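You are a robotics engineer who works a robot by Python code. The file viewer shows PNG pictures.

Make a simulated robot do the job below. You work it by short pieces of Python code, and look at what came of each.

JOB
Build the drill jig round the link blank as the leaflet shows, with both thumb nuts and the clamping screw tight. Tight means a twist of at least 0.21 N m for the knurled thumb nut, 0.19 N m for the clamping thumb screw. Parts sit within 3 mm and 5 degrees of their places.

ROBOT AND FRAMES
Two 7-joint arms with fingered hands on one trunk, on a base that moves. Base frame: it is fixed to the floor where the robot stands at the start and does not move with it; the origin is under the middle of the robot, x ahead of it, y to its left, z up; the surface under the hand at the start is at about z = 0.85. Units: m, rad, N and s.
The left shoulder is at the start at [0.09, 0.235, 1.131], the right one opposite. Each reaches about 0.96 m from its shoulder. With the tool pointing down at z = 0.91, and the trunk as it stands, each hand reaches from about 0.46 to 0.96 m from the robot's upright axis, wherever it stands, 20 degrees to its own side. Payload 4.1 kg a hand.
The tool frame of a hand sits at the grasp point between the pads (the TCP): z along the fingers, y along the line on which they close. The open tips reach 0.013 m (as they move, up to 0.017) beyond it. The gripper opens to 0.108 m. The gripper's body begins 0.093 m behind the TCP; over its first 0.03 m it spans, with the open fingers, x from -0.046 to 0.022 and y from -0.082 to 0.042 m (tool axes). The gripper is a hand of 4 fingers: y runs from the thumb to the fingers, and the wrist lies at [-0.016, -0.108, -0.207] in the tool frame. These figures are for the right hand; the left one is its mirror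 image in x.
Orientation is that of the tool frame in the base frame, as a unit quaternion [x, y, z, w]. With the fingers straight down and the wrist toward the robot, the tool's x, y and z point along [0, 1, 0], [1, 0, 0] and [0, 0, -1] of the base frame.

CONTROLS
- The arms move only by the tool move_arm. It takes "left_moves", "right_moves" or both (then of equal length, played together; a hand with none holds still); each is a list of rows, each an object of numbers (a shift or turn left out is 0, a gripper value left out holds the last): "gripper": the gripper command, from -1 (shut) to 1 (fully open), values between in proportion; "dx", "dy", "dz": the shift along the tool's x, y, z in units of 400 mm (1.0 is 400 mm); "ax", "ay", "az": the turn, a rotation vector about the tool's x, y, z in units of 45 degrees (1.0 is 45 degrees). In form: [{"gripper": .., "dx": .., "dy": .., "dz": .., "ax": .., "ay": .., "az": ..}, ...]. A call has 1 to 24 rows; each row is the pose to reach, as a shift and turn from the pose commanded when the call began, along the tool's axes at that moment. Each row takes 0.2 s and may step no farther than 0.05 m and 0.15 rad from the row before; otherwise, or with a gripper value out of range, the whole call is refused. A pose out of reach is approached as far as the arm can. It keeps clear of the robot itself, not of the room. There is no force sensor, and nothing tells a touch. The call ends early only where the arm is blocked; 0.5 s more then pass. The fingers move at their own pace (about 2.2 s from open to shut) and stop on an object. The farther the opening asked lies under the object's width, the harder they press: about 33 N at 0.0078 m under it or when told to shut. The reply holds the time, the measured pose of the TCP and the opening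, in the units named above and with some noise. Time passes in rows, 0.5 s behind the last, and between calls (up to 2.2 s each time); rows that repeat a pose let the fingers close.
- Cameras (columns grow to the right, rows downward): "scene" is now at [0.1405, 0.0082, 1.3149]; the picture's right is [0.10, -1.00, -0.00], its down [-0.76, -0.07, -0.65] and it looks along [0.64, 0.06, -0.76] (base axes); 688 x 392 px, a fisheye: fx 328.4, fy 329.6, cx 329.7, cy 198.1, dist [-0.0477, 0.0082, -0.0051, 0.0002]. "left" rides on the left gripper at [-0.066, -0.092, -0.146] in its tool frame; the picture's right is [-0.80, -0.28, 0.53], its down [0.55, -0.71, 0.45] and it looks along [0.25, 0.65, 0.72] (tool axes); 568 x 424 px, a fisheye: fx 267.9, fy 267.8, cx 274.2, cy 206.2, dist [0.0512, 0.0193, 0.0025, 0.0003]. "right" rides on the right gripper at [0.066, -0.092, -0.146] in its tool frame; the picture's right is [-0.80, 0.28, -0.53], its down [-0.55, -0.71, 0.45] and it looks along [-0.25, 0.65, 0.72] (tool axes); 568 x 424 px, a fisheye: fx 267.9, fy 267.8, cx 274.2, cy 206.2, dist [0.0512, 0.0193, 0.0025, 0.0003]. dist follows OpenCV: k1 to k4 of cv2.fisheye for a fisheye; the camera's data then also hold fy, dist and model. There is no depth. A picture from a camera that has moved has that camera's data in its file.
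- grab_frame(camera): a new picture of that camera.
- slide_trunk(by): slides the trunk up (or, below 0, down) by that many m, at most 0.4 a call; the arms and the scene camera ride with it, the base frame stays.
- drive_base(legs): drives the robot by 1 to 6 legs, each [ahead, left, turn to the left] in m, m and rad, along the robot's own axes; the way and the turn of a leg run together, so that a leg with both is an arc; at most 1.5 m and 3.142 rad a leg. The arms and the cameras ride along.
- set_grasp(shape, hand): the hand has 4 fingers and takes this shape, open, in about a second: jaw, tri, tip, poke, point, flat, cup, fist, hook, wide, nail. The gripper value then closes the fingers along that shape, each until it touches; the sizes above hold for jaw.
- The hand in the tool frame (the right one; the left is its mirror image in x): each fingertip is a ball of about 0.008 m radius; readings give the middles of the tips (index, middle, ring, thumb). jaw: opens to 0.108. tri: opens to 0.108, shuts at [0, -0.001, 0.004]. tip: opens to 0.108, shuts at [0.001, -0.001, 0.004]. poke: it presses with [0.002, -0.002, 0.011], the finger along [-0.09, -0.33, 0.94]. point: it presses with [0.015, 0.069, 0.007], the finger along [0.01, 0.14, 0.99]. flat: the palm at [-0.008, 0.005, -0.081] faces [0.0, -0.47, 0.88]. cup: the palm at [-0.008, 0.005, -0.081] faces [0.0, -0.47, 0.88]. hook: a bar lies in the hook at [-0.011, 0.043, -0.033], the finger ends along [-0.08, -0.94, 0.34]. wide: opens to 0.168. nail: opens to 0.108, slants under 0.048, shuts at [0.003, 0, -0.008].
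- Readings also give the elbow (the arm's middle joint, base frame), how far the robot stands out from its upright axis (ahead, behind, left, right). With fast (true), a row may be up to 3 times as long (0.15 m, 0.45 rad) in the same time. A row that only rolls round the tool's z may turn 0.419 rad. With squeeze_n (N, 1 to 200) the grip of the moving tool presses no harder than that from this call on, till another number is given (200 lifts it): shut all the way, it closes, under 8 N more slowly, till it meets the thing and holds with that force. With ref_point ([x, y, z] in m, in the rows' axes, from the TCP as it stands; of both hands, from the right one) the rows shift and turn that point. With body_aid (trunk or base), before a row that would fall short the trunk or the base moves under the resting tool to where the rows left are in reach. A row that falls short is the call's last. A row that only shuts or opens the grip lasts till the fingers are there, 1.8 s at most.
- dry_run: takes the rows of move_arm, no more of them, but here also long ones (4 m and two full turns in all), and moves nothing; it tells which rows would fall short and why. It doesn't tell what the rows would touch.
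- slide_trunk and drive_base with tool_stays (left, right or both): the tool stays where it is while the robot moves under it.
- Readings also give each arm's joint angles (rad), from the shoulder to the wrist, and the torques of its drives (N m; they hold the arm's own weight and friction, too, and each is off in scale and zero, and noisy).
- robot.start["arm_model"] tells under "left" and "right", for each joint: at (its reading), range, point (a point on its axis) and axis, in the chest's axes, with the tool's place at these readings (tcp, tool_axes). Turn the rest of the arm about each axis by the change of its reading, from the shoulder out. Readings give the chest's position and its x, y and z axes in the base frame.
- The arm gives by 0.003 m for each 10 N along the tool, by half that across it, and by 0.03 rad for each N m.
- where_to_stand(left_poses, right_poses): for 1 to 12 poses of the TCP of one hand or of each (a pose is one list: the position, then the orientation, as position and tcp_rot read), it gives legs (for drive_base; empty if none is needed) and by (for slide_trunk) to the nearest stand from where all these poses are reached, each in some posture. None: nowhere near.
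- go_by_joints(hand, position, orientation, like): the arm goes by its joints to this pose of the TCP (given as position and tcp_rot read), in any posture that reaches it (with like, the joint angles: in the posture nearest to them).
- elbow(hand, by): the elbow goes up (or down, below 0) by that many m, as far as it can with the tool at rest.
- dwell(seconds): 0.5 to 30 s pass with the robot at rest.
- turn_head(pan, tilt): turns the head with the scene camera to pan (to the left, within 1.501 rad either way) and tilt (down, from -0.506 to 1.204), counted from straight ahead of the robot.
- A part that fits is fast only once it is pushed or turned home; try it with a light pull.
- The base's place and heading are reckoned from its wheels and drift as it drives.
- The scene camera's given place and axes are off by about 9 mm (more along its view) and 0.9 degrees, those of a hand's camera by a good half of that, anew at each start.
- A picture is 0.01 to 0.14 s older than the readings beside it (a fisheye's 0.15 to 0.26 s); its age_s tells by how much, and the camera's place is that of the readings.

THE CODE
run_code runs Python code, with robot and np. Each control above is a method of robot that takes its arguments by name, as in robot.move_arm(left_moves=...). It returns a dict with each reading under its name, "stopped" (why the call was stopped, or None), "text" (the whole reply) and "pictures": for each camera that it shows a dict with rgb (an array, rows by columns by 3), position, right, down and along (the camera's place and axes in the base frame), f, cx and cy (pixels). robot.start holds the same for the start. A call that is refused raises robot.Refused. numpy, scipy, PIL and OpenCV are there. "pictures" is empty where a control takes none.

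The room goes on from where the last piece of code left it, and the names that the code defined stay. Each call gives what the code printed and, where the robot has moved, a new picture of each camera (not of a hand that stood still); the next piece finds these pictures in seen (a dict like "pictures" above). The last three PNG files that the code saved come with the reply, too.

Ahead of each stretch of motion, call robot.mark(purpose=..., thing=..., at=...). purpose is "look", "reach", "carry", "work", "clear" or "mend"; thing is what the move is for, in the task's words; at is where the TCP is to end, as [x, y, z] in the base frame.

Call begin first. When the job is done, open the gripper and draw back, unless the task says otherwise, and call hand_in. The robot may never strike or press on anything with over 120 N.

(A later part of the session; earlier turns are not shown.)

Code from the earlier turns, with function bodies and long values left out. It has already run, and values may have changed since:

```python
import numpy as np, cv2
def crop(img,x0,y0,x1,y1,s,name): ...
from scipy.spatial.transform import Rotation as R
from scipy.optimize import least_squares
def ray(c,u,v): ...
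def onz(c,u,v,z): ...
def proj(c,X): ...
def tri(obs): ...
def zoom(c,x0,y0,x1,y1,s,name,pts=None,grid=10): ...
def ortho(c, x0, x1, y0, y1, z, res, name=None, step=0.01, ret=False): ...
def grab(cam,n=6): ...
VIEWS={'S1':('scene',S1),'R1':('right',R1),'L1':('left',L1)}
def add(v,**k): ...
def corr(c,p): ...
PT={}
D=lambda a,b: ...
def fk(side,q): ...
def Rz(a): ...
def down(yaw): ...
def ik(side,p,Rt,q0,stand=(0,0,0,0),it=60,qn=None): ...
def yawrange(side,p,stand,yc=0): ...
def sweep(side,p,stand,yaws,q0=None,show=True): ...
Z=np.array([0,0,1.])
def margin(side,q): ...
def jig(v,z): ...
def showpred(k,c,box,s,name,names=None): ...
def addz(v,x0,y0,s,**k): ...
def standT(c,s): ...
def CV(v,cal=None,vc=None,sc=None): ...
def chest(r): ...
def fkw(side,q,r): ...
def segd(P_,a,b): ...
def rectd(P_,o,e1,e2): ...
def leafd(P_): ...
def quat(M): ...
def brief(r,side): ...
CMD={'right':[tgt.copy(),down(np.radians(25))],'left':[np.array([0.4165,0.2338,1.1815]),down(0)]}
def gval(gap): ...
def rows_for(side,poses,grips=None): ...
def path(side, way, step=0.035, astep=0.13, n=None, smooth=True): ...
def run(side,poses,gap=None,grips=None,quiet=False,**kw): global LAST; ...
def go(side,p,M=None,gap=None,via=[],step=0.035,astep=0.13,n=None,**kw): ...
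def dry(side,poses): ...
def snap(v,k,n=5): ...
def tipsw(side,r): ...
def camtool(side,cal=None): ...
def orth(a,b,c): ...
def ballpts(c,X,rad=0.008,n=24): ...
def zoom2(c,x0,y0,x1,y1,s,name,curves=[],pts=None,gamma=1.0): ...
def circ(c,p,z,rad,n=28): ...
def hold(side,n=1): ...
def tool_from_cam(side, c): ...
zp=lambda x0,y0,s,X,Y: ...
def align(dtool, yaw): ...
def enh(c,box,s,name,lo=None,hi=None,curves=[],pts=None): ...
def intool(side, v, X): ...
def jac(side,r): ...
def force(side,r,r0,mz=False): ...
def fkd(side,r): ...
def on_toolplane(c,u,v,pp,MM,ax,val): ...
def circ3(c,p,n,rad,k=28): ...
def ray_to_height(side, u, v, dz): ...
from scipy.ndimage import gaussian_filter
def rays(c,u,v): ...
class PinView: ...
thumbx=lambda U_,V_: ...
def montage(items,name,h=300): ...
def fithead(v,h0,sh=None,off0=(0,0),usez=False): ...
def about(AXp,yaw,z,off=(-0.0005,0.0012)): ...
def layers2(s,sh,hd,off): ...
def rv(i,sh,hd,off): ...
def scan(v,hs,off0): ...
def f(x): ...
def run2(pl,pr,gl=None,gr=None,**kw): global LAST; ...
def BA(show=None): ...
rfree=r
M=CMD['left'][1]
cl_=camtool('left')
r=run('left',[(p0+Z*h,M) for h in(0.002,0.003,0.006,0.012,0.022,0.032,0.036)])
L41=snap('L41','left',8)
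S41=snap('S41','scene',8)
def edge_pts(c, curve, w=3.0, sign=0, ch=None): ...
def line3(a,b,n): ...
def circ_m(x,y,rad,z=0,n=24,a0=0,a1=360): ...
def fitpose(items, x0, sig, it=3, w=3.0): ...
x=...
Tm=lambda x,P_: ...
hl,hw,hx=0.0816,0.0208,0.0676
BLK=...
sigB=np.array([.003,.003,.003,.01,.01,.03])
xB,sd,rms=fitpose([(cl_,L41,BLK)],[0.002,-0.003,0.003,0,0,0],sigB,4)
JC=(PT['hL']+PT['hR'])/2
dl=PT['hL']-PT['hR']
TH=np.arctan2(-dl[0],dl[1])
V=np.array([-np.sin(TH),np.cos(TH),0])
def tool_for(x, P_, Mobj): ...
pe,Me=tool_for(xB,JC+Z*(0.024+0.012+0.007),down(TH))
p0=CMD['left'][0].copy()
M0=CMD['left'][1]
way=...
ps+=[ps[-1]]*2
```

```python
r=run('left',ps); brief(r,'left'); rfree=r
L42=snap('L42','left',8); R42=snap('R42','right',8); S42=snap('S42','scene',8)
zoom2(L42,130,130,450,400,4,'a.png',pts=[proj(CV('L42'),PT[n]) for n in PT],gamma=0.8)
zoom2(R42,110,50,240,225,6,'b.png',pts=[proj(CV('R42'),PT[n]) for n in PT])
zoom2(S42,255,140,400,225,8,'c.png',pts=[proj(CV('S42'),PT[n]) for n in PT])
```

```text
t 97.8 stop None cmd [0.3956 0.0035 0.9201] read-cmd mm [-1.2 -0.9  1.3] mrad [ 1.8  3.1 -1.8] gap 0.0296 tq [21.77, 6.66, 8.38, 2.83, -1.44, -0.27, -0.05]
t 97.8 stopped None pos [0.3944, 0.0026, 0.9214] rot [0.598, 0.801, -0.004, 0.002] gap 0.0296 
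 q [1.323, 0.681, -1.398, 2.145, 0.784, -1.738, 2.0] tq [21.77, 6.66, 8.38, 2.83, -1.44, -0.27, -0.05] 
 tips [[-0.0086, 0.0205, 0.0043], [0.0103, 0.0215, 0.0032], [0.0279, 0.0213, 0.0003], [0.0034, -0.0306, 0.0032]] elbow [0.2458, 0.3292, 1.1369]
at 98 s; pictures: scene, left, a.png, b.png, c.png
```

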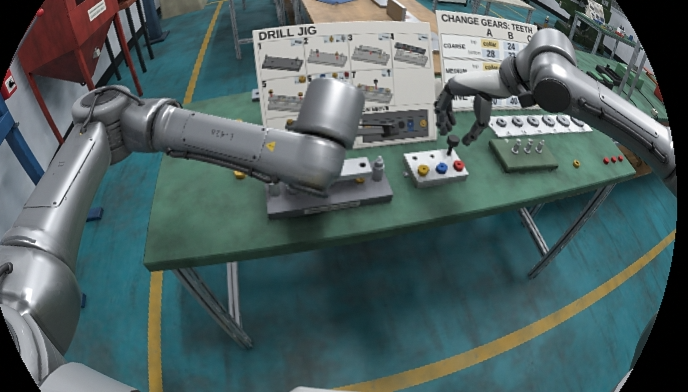

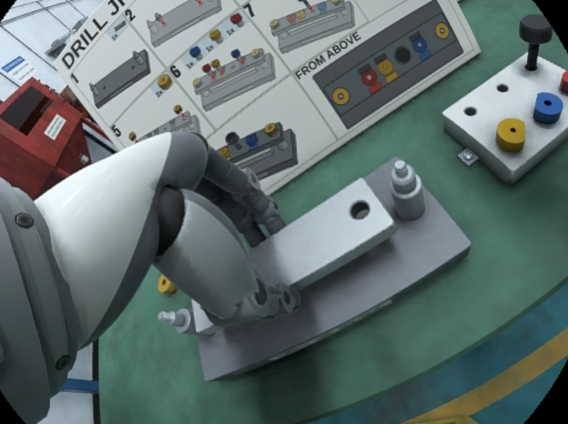

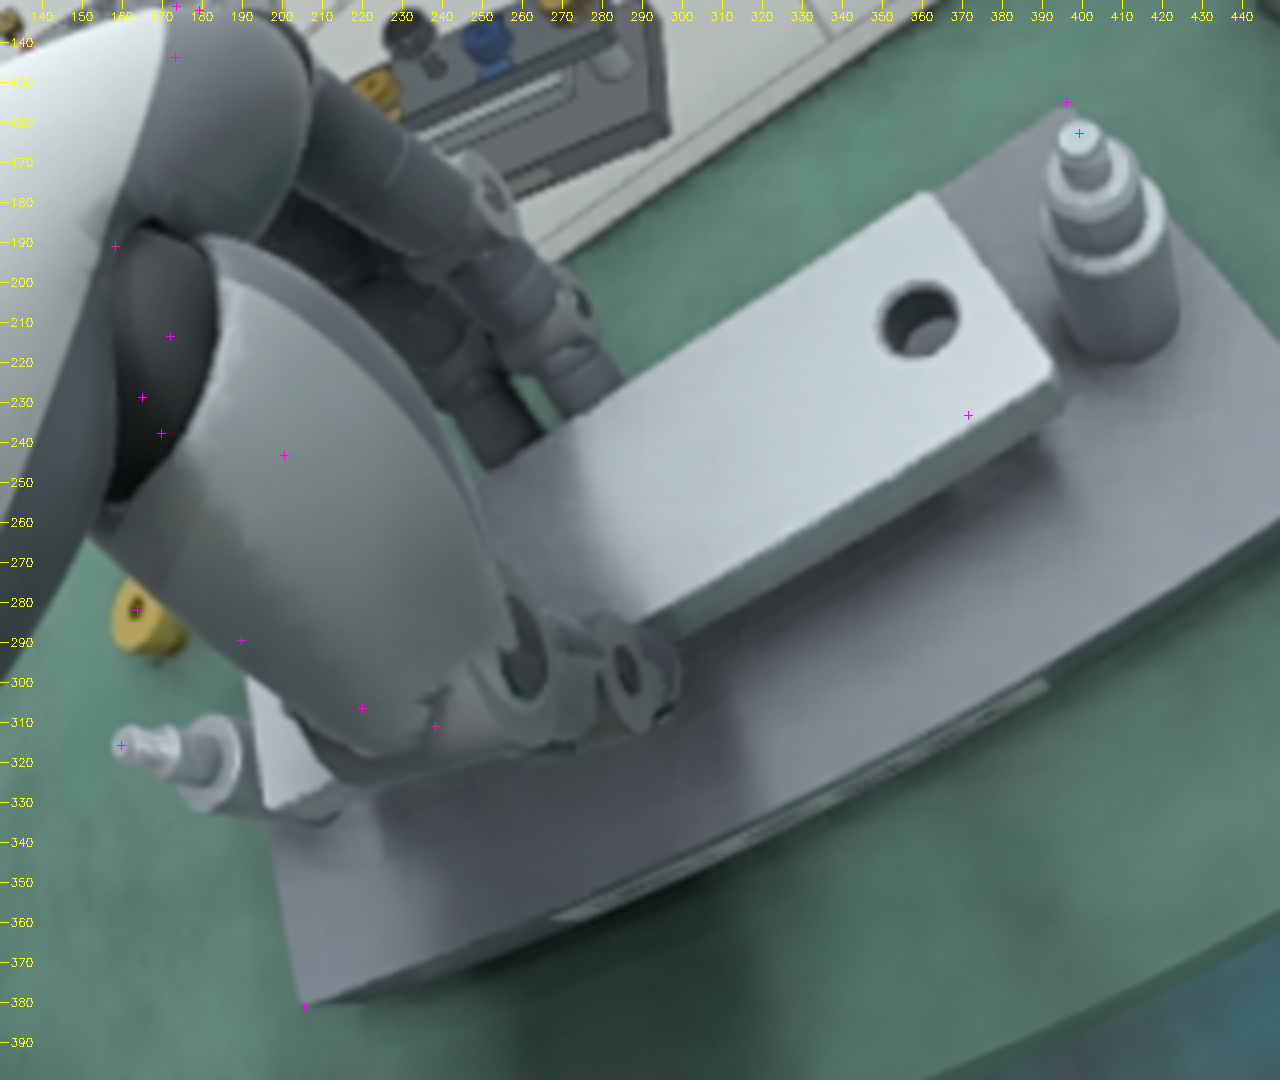

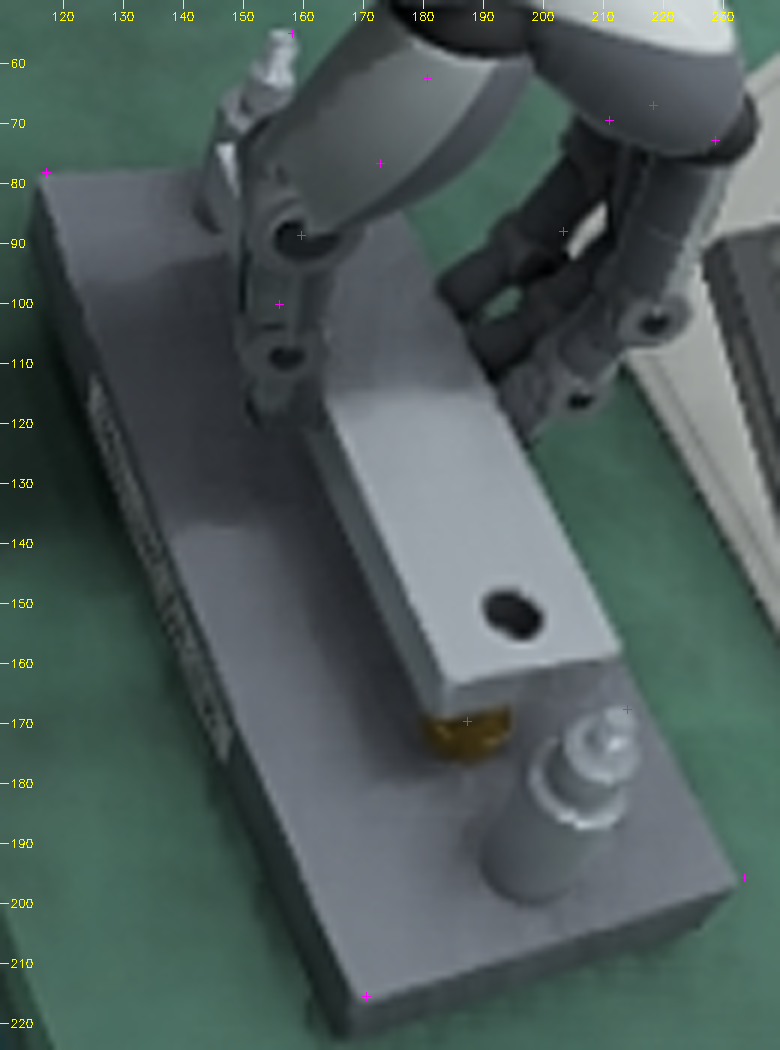

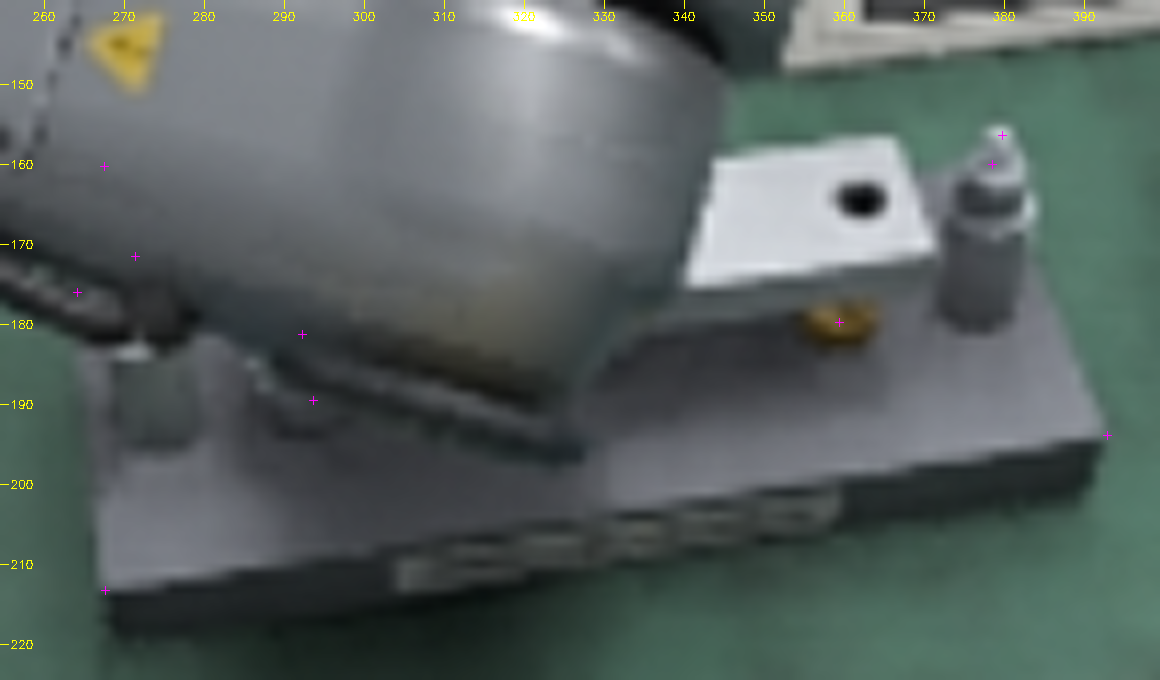

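```python
addz('L42',130,130,4,stR=(1080,138),stL=(122,745),bNL=(303,1005),bFR=(1064,104,.6),nutN=(137,607,.6))
addz('R42',110,50,6,stL=(283,36,.5),stR=(619,716,.5),bNL=(37,175),bNR=(358,1005),bFR=(739,883))
addz('S42',255,140,8,stR=(999,134),bNL=(101,594),bNR=(1106,437))
zoom2(L42,430,20,568,260,5,'a.png',pts=[proj(CV('L42'),PT[n]) for n in PT])
```

```text
at 98 s; pictures: a.png
```

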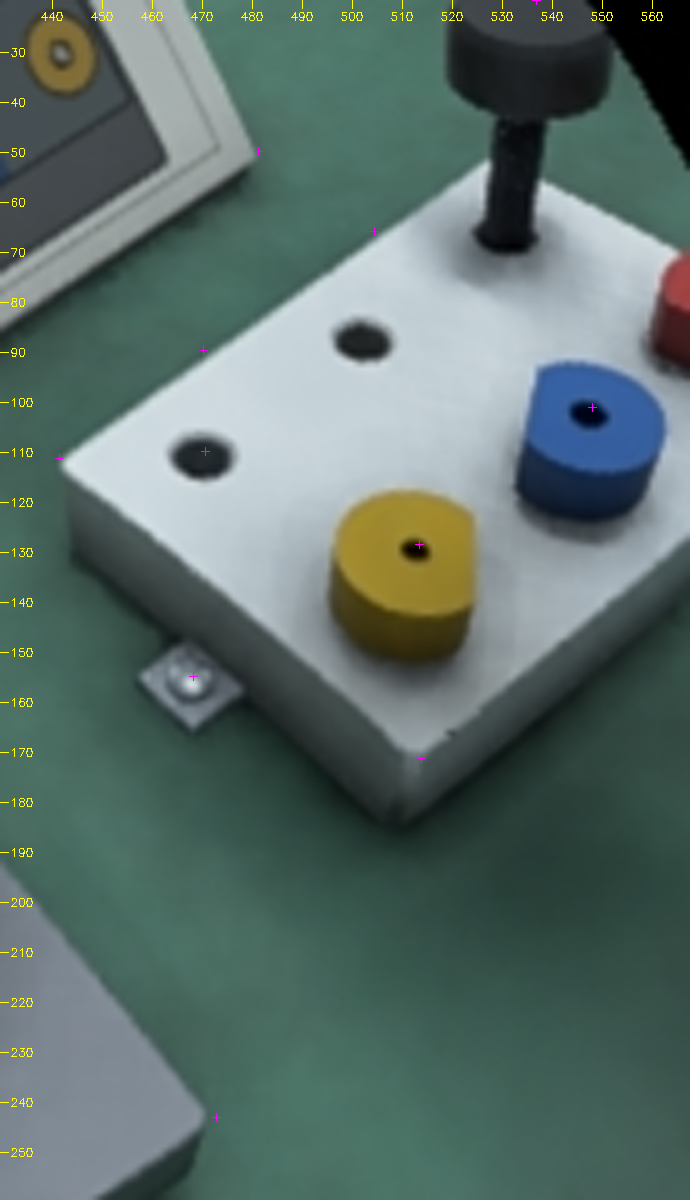

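```python
addz('L42',430,20,5,rkH=(202,457),yel=(415,549),blu=(588,413),lfBR=(257,158),bNR=(210,1116,.6),rkFL=(56,463,.6))
BA(['hL','hR','stL','stR','p1'])
cl_=camtool('left'); JC=(PT['hL']+PT['hR'])/2; dl=PT['hL']-PT['hR']; TH=np.arctan2(-dl[0],dl[1]); MJ=down(TH)
def camin(c,o,M):
    d=dict(c); d['position']=M.T@(c['position']-o)
    for k in['right','down','along']: d[k]=M.T@c[k]
    return d
cJ={v:camin(CV(v),JC,MJ) for v in['L42','R42','S42']}
BR=[line3([-0.077,hw,0],[-0.02,hw,0],12),line3([-0.077,-hw,0],[-0.015,-hw,0],12),line3([-hl,-0.017,0],[-hl,0.017,0],8),circ_m(-hx,0,0.0066,n=14)]
x0=np.array([0,0,-0.043,0,0,0])
for its in([(cJ['L42'],L42,BLK)],[(cJ['L42'],L42,BLK),(cJ['R42'],R42,BR)],[(cJ['L42'],L42,BLK),(cJ['R42'],R42,BR),(cJ['S42'],S42,[line3([-0.077,hw,0],[-0.045,hw,0],6),line3([-0.077,-hw,0],[-0.045,-hw,0],6),circ_m(-hx,0,0.0066,n=10)])]):
    x,sd,rms=fitpose(its,x0,np.array([.004,.004,.004,.02,.02,.03]),4); print(x*1000,sd*1000,rms,'holes',Tm(x,np.array([[hx,0,0.012],[-hx,0,0.012]]))*1000)
zoom2(R42,140,70,230,190,8,'b.png',[proj(cJ['R42'],Tm(x,cu)) for cu in BR])
zoom2(L42,180,150,420,370,5,'a.png',[proj(cJ['L42'],Tm(x,cu)) for cu in BLK],gamma=1.3)
xJ=x
```

```text
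rms 0.5148860605570049
scene [13.8 -6.4  8.2 -9.9  0.4 -2.5] [1.5 1.5 1.2 2.2 2.  1.6]
right [ 0.1 -0.4 -7.2 -3.  -6.5 -5.4] [0.6 0.6 0.9 1.4 1.4 1.3]
left [ 1.5  2.4  0.3 -2.6  5.8 -0. ] [0.6 0.6 1.  1.7 1.5 1.4]
stand 1 [-0.6  2.   1.1]
hL [0.3732 0.0687 0.8726] [0.6 0.6 1. ]
hR [ 0.4123 -0.0605  0.8725] [0.6 0.5 1. ]
stL [0.362  0.1042 0.932 ] [0.6 0.6 0.9]
stR [ 0.4228 -0.096   0.9318] [0.6 0.5 0.9]
p1 [0.3733 0.0696 0.8963] [0.7 0.8 1.3]
[ -1.5719  -0.9137 -43.9074 -21.6301  18.4231   2.6869] [0.1065 0.2774 0.4182 9.5194 7.4094 3.6033] 0.31536455428717675 holes [[ 66.2371  -0.4857 -33.1594]
 [-68.9394  -0.822  -30.665 ]]
[ -1.3641  -1.7779 -45.2467   4.2238  -4.4276  14.1602] [0.0787 0.1219 0.1689 4.3996 2.1803 1.6456] 0.3348163942994111 holes [[ 66.1757  -0.8724 -32.9456]
 [-69.0095  -2.7855 -33.5483]]
[ -1.3621  -1.8161 -45.3093   5.2636  -5.4851  14.3299] [0.0774 0.1173 0.1615 4.2348 2.0856 1.6113] 0.3242231654420592 holes [[ 66.1645  -0.9121 -32.9364]
 [-69.0195  -2.8475 -33.683 ]]
at 98 s; pictures: b.png, a.png
```

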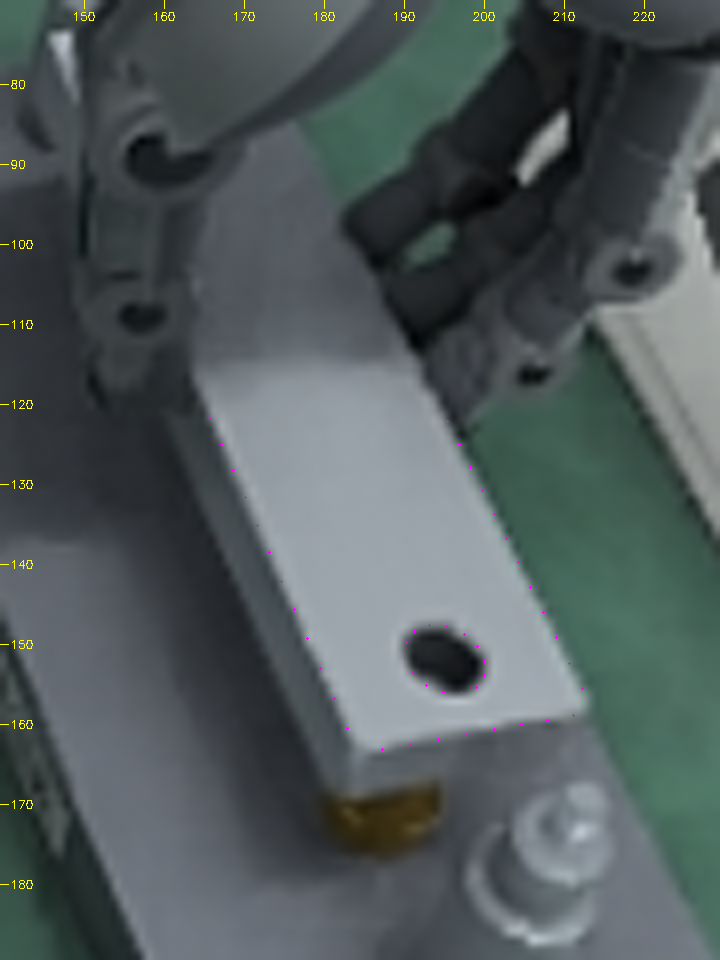

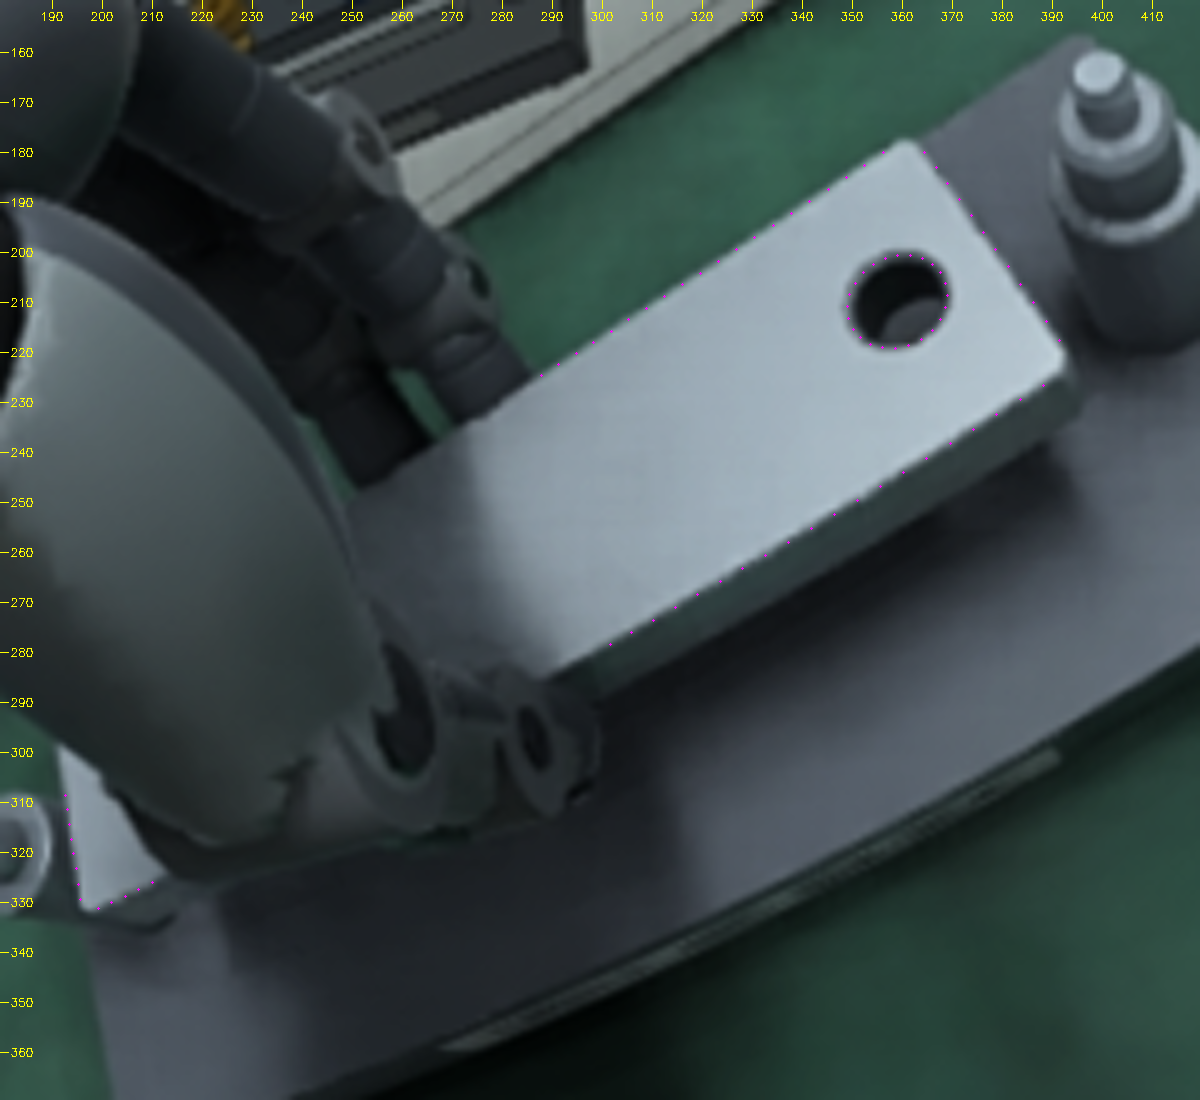

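```python
def correct(side,x,o,MJ_,target):
    # new commanded pose so that the held thing, now at pose x in the frame (o,MJ_), comes to pose target in that frame
    p0,M0=CMD[side]; Ro=MJ_@R.from_rotvec(x[3:]).as_matrix(); po=o+MJ_@x[:3]
    Rt=MJ_@R.from_rotvec(target[3:]).as_matrix(); pt=o+MJ_@np.array(target[:3])
    Q=Rt@Ro.T; return pt+Q@(p0-po),Q@M0
x=np.array([-0.0014,-0.0016,-0.0451,0,0,0.011])
ps=[correct('left',x,JC,MJ,np.array([0,0,-h,0,0,0])) for h in(0.042,0.039,0.036,0.033,0.030,0.029)]
r=run('left',ps); print('F',force('left',r,rfree),r['left_fingertips'])
L43=snap('L43','left',6); R43=snap('R43','right',6)
zoom2(L43,180,150,440,370,4,'a.png',gamma=1.0)
zoom2(R43,140,70,230,200,7,'b.png')
```

```text
t 99.5 stop None cmd [0.3967 0.0053 0.904 ] read-cmd mm [-2.5 -0.9  1.3] mrad [ 4.6  3.6 -2.8] gap 0.0302 tq [21.28, 6.42, 7.92, 3.45, -1.39, -0.4, -0.09]
F [ 1.5 -0.5 -1. ] [[-0.0086, 0.0205, 0.0043], [0.0103, 0.0215, 0.0032], [0.0272, 0.022, 0.0004], [0.0034, -0.0306, 0.0032]]
at 100 s; pictures: scene, left, a.png, b.png
```

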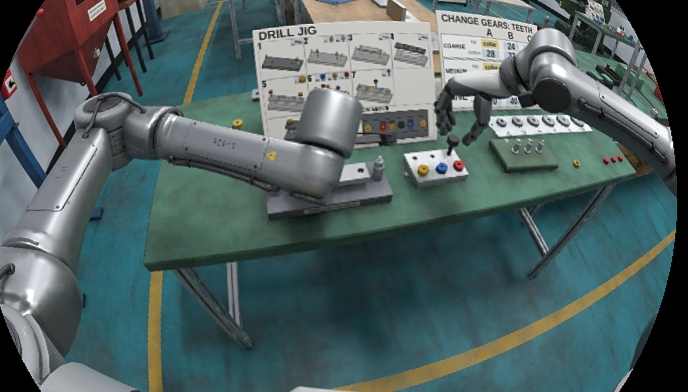

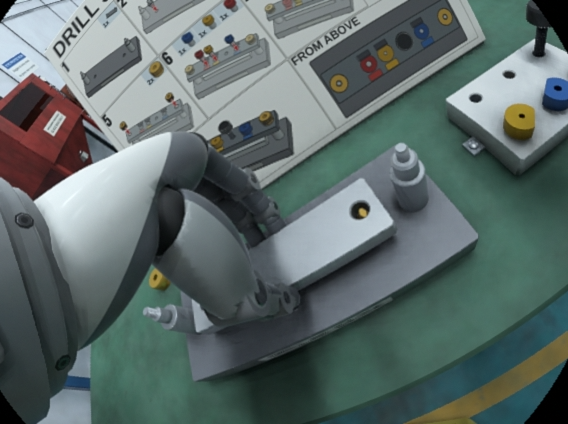

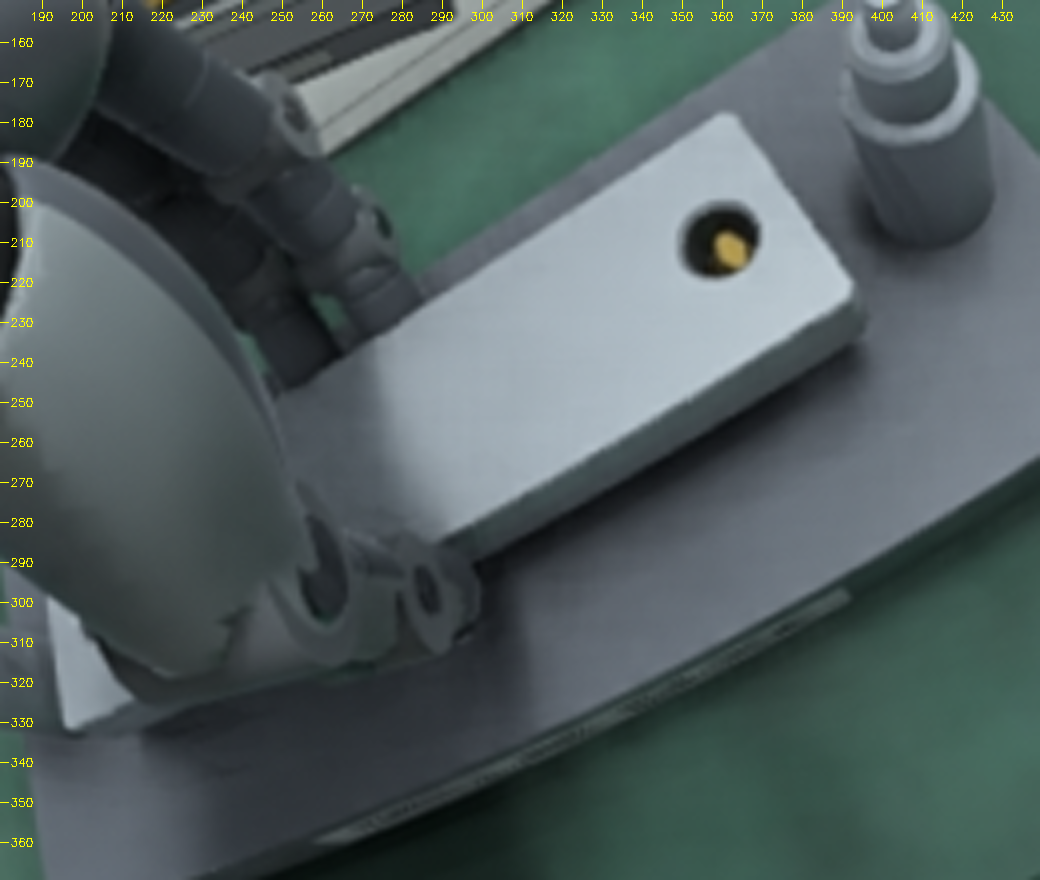

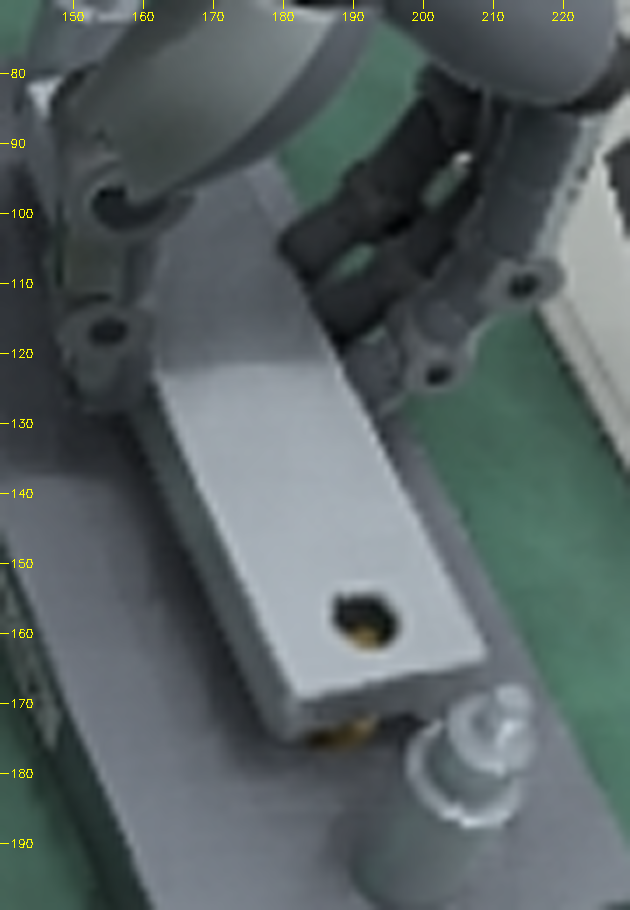

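```python
p0=CMD['left'][0].copy(); M=CMD['left'][1]
r=run('left',[(p0-Z*h,M) for h in(0.003,0.006,0.009,0.0115,0.013)]); print('F',force('left',r,rfree),r['left_fingertips'])
L44=snap('L44','left',8); R44=snap('R44','right',8)
zoom2(L44,180,130,440,370,4,'a.png',gamma=1.0)
zoom2(R44,140,70,230,200,7,'b.png')
```

```text
t 101.0 stop None cmd [0.3967 0.0053 0.891 ] read-cmd mm [-1.3 -0.6  6.6] mrad [ 6.2  2.4 -2.8] gap 0.0308 tq [16.14, 5.52, 4.15, 2.36, 0.43, 0.25, -0.23]
F [ 0.4  0.4 11.5] [[-0.0086, 0.0205, 0.0043], [0.0106, 0.0219, 0.0027], [0.0272, 0.022, 0.0004], [0.0034, -0.0306, 0.0032]]
at 101 s; pictures: scene, left, a.png, b.png
```

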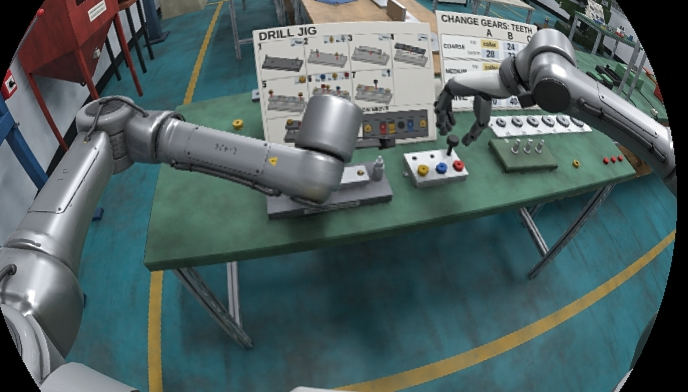

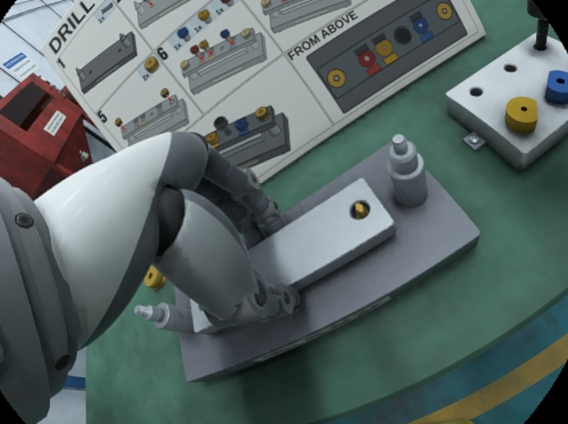

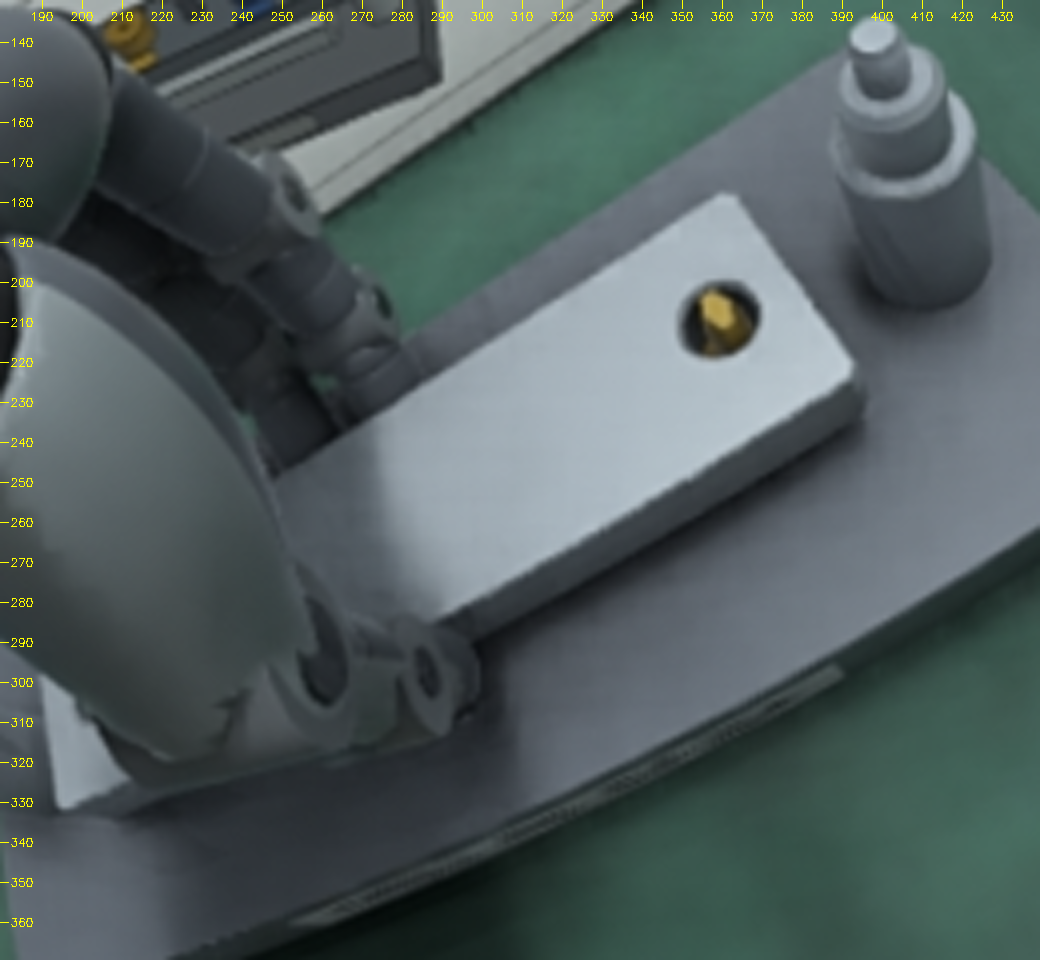

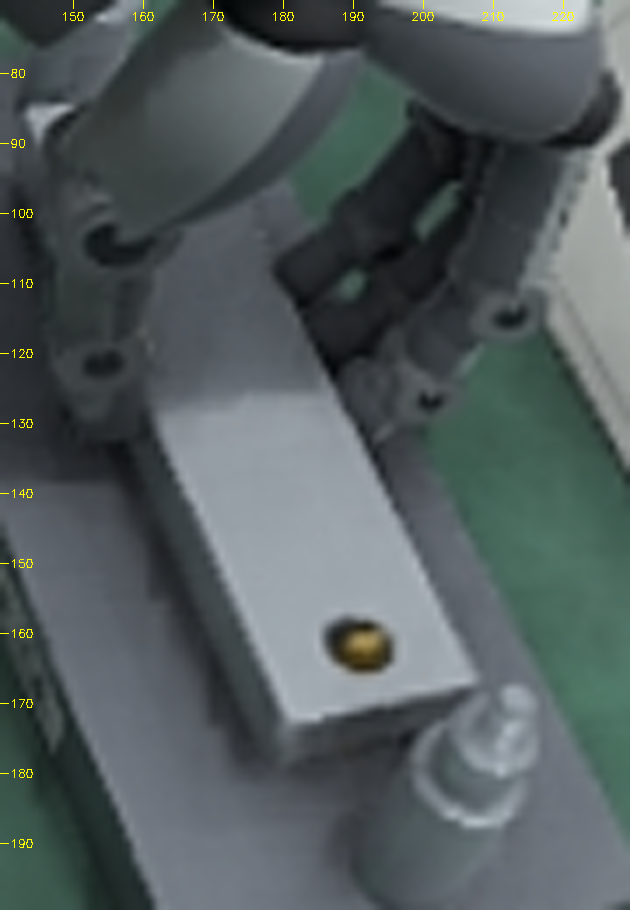

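```python
addz('L44',180,130,4,stR=(874,37))
zoom2(L44,120,290,230,400,7,'a.png',pts=[proj(CV('L44'),PT[n]) for n in PT])
zoom2(L44,430,30,568,260,5,'b.png',pts=[proj(CV('L44'),PT[n]) for n in PT])
cc=CV('L44'); hR=PT['hR']; zb=hR[2]
ortho(cc,hR[0]-0.012,hR[0]+0.012,hR[1]-0.012,hR[1]+0.012,zb+0.024,0.00003,'c.png',step=0.005)
```

```text
at 101 s; pictures: a.png, b.png, c.png
```

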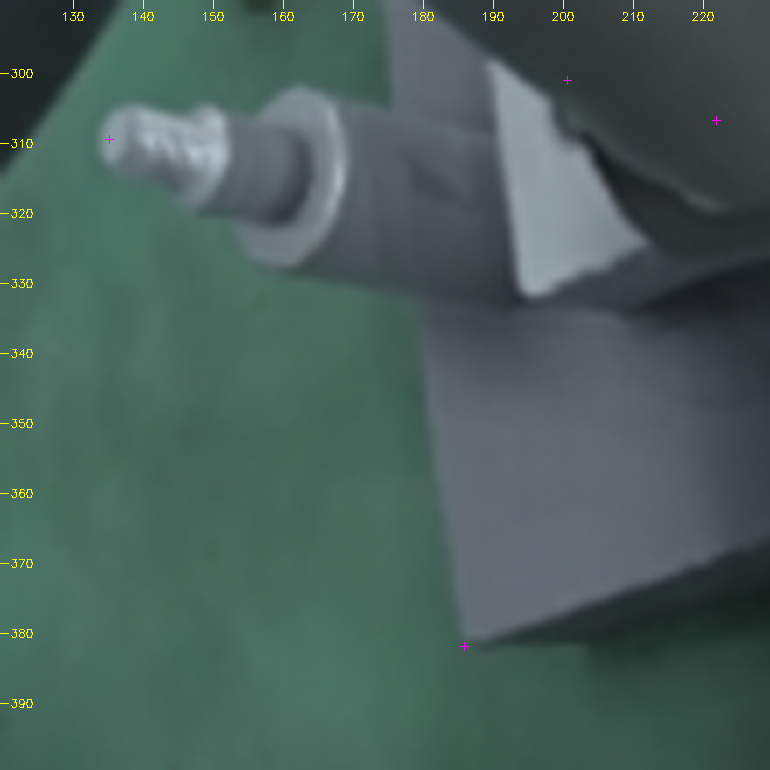

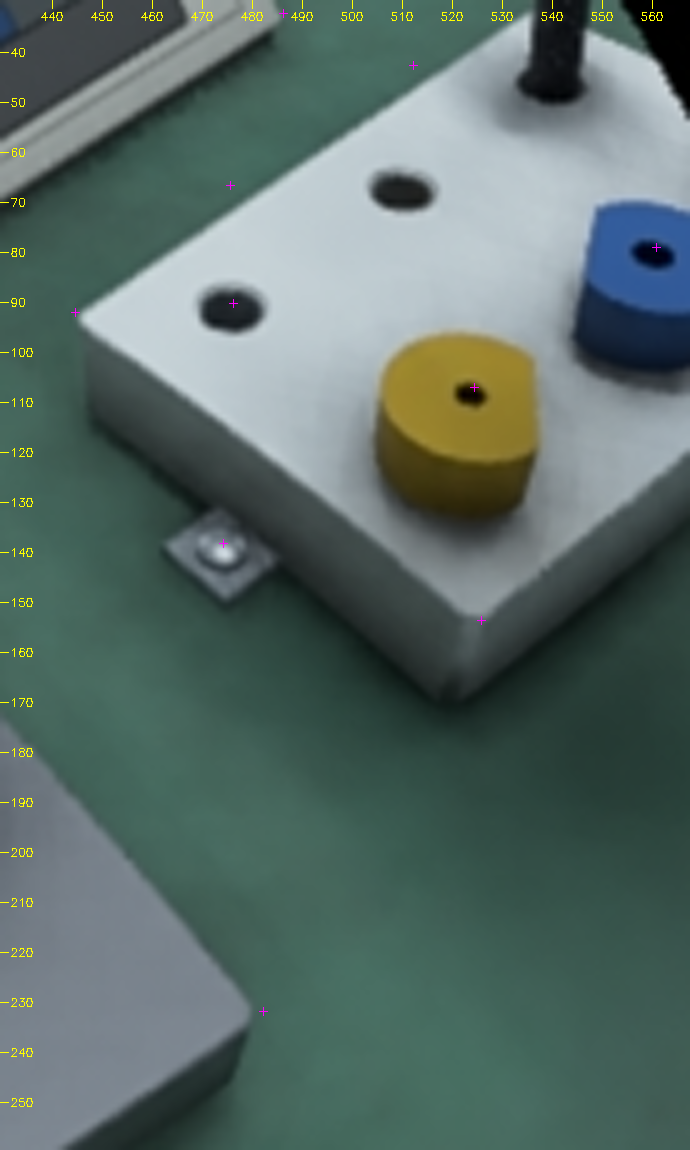

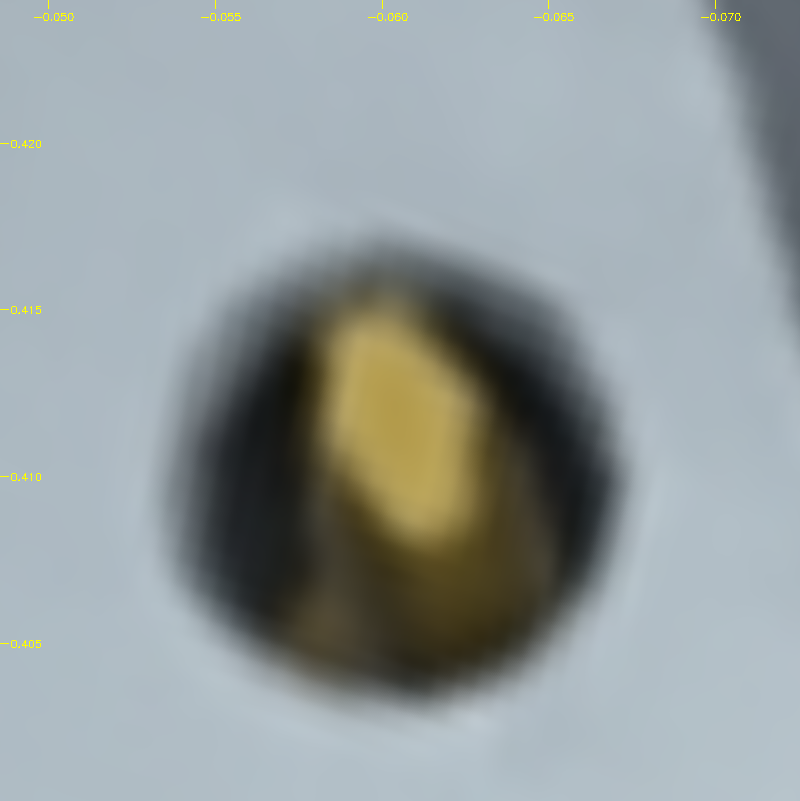

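```python
robot.mark(purpose='clear',thing='link blank',at=[0.39,0.05,0.99])
p=CMD['left'][0].copy(); p[2]=0.896; M=CMD['left'][1]
r=run('left',[(p,M)]*4,grips=[None,gval(0.062),None,None]); brief(r,'left')
L45=snap('L45','left',8); R45=snap('R45','right',8)
zoom2(L45,120,125,440,400,4,'a.png',pts=[proj(CV('L45'),PT[n]) for n in PT])
addz('L44',120,290,7,stL=(114,141),bNL=(466,645))
addz('L44',430,30,5,rkH=(232,310),yel=(470,394),blu=(653,254))
addz('R45',110,50,6,stL=(283,36,.5),stR=(619,716,.5),bNL=(37,175),bNR=(358,1005),bFR=(739,883))
zoom2(R45,110,50,240,225,6,'b.png',pts=[(110+739/6-.5,50+883/6-.5),(110+358/6-.5,50+1005/6-.5),(110+37/6-.5,50+175/6-.5)])
```

```text
t 103.2 stop None cmd [0.3967 0.0053 0.896 ] read-cmd mm [-1.3 -0.5  2. ] mrad [ 4.2  6.4 -4.4] gap 0.0612 tq [20.46, 6.24, 7.64, 3.13, -1.04, -0.25, -0.1]
t 103.2 stopped None pos [0.3954, 0.0048, 0.898] rot [0.595, 0.804, -0.004, 0.0] gap 0.0612 
 q [1.285, 0.67, -1.433, 2.119, 0.731, -1.714, 2.009] tq [20.46, 6.24, 7.64, 3.13, -1.04, -0.25, -0.1] 
 tips [[-0.009, 0.0377, 0.0034], [0.0099, 0.039, 0.0036], [0.0273, 0.0392, -0.0003], [0.0047, -0.0394, 0.0029]] elbow [0.2471, 0.3306, 1.1229]
at 103 s; pictures: scene, left, a.png, b.png
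```

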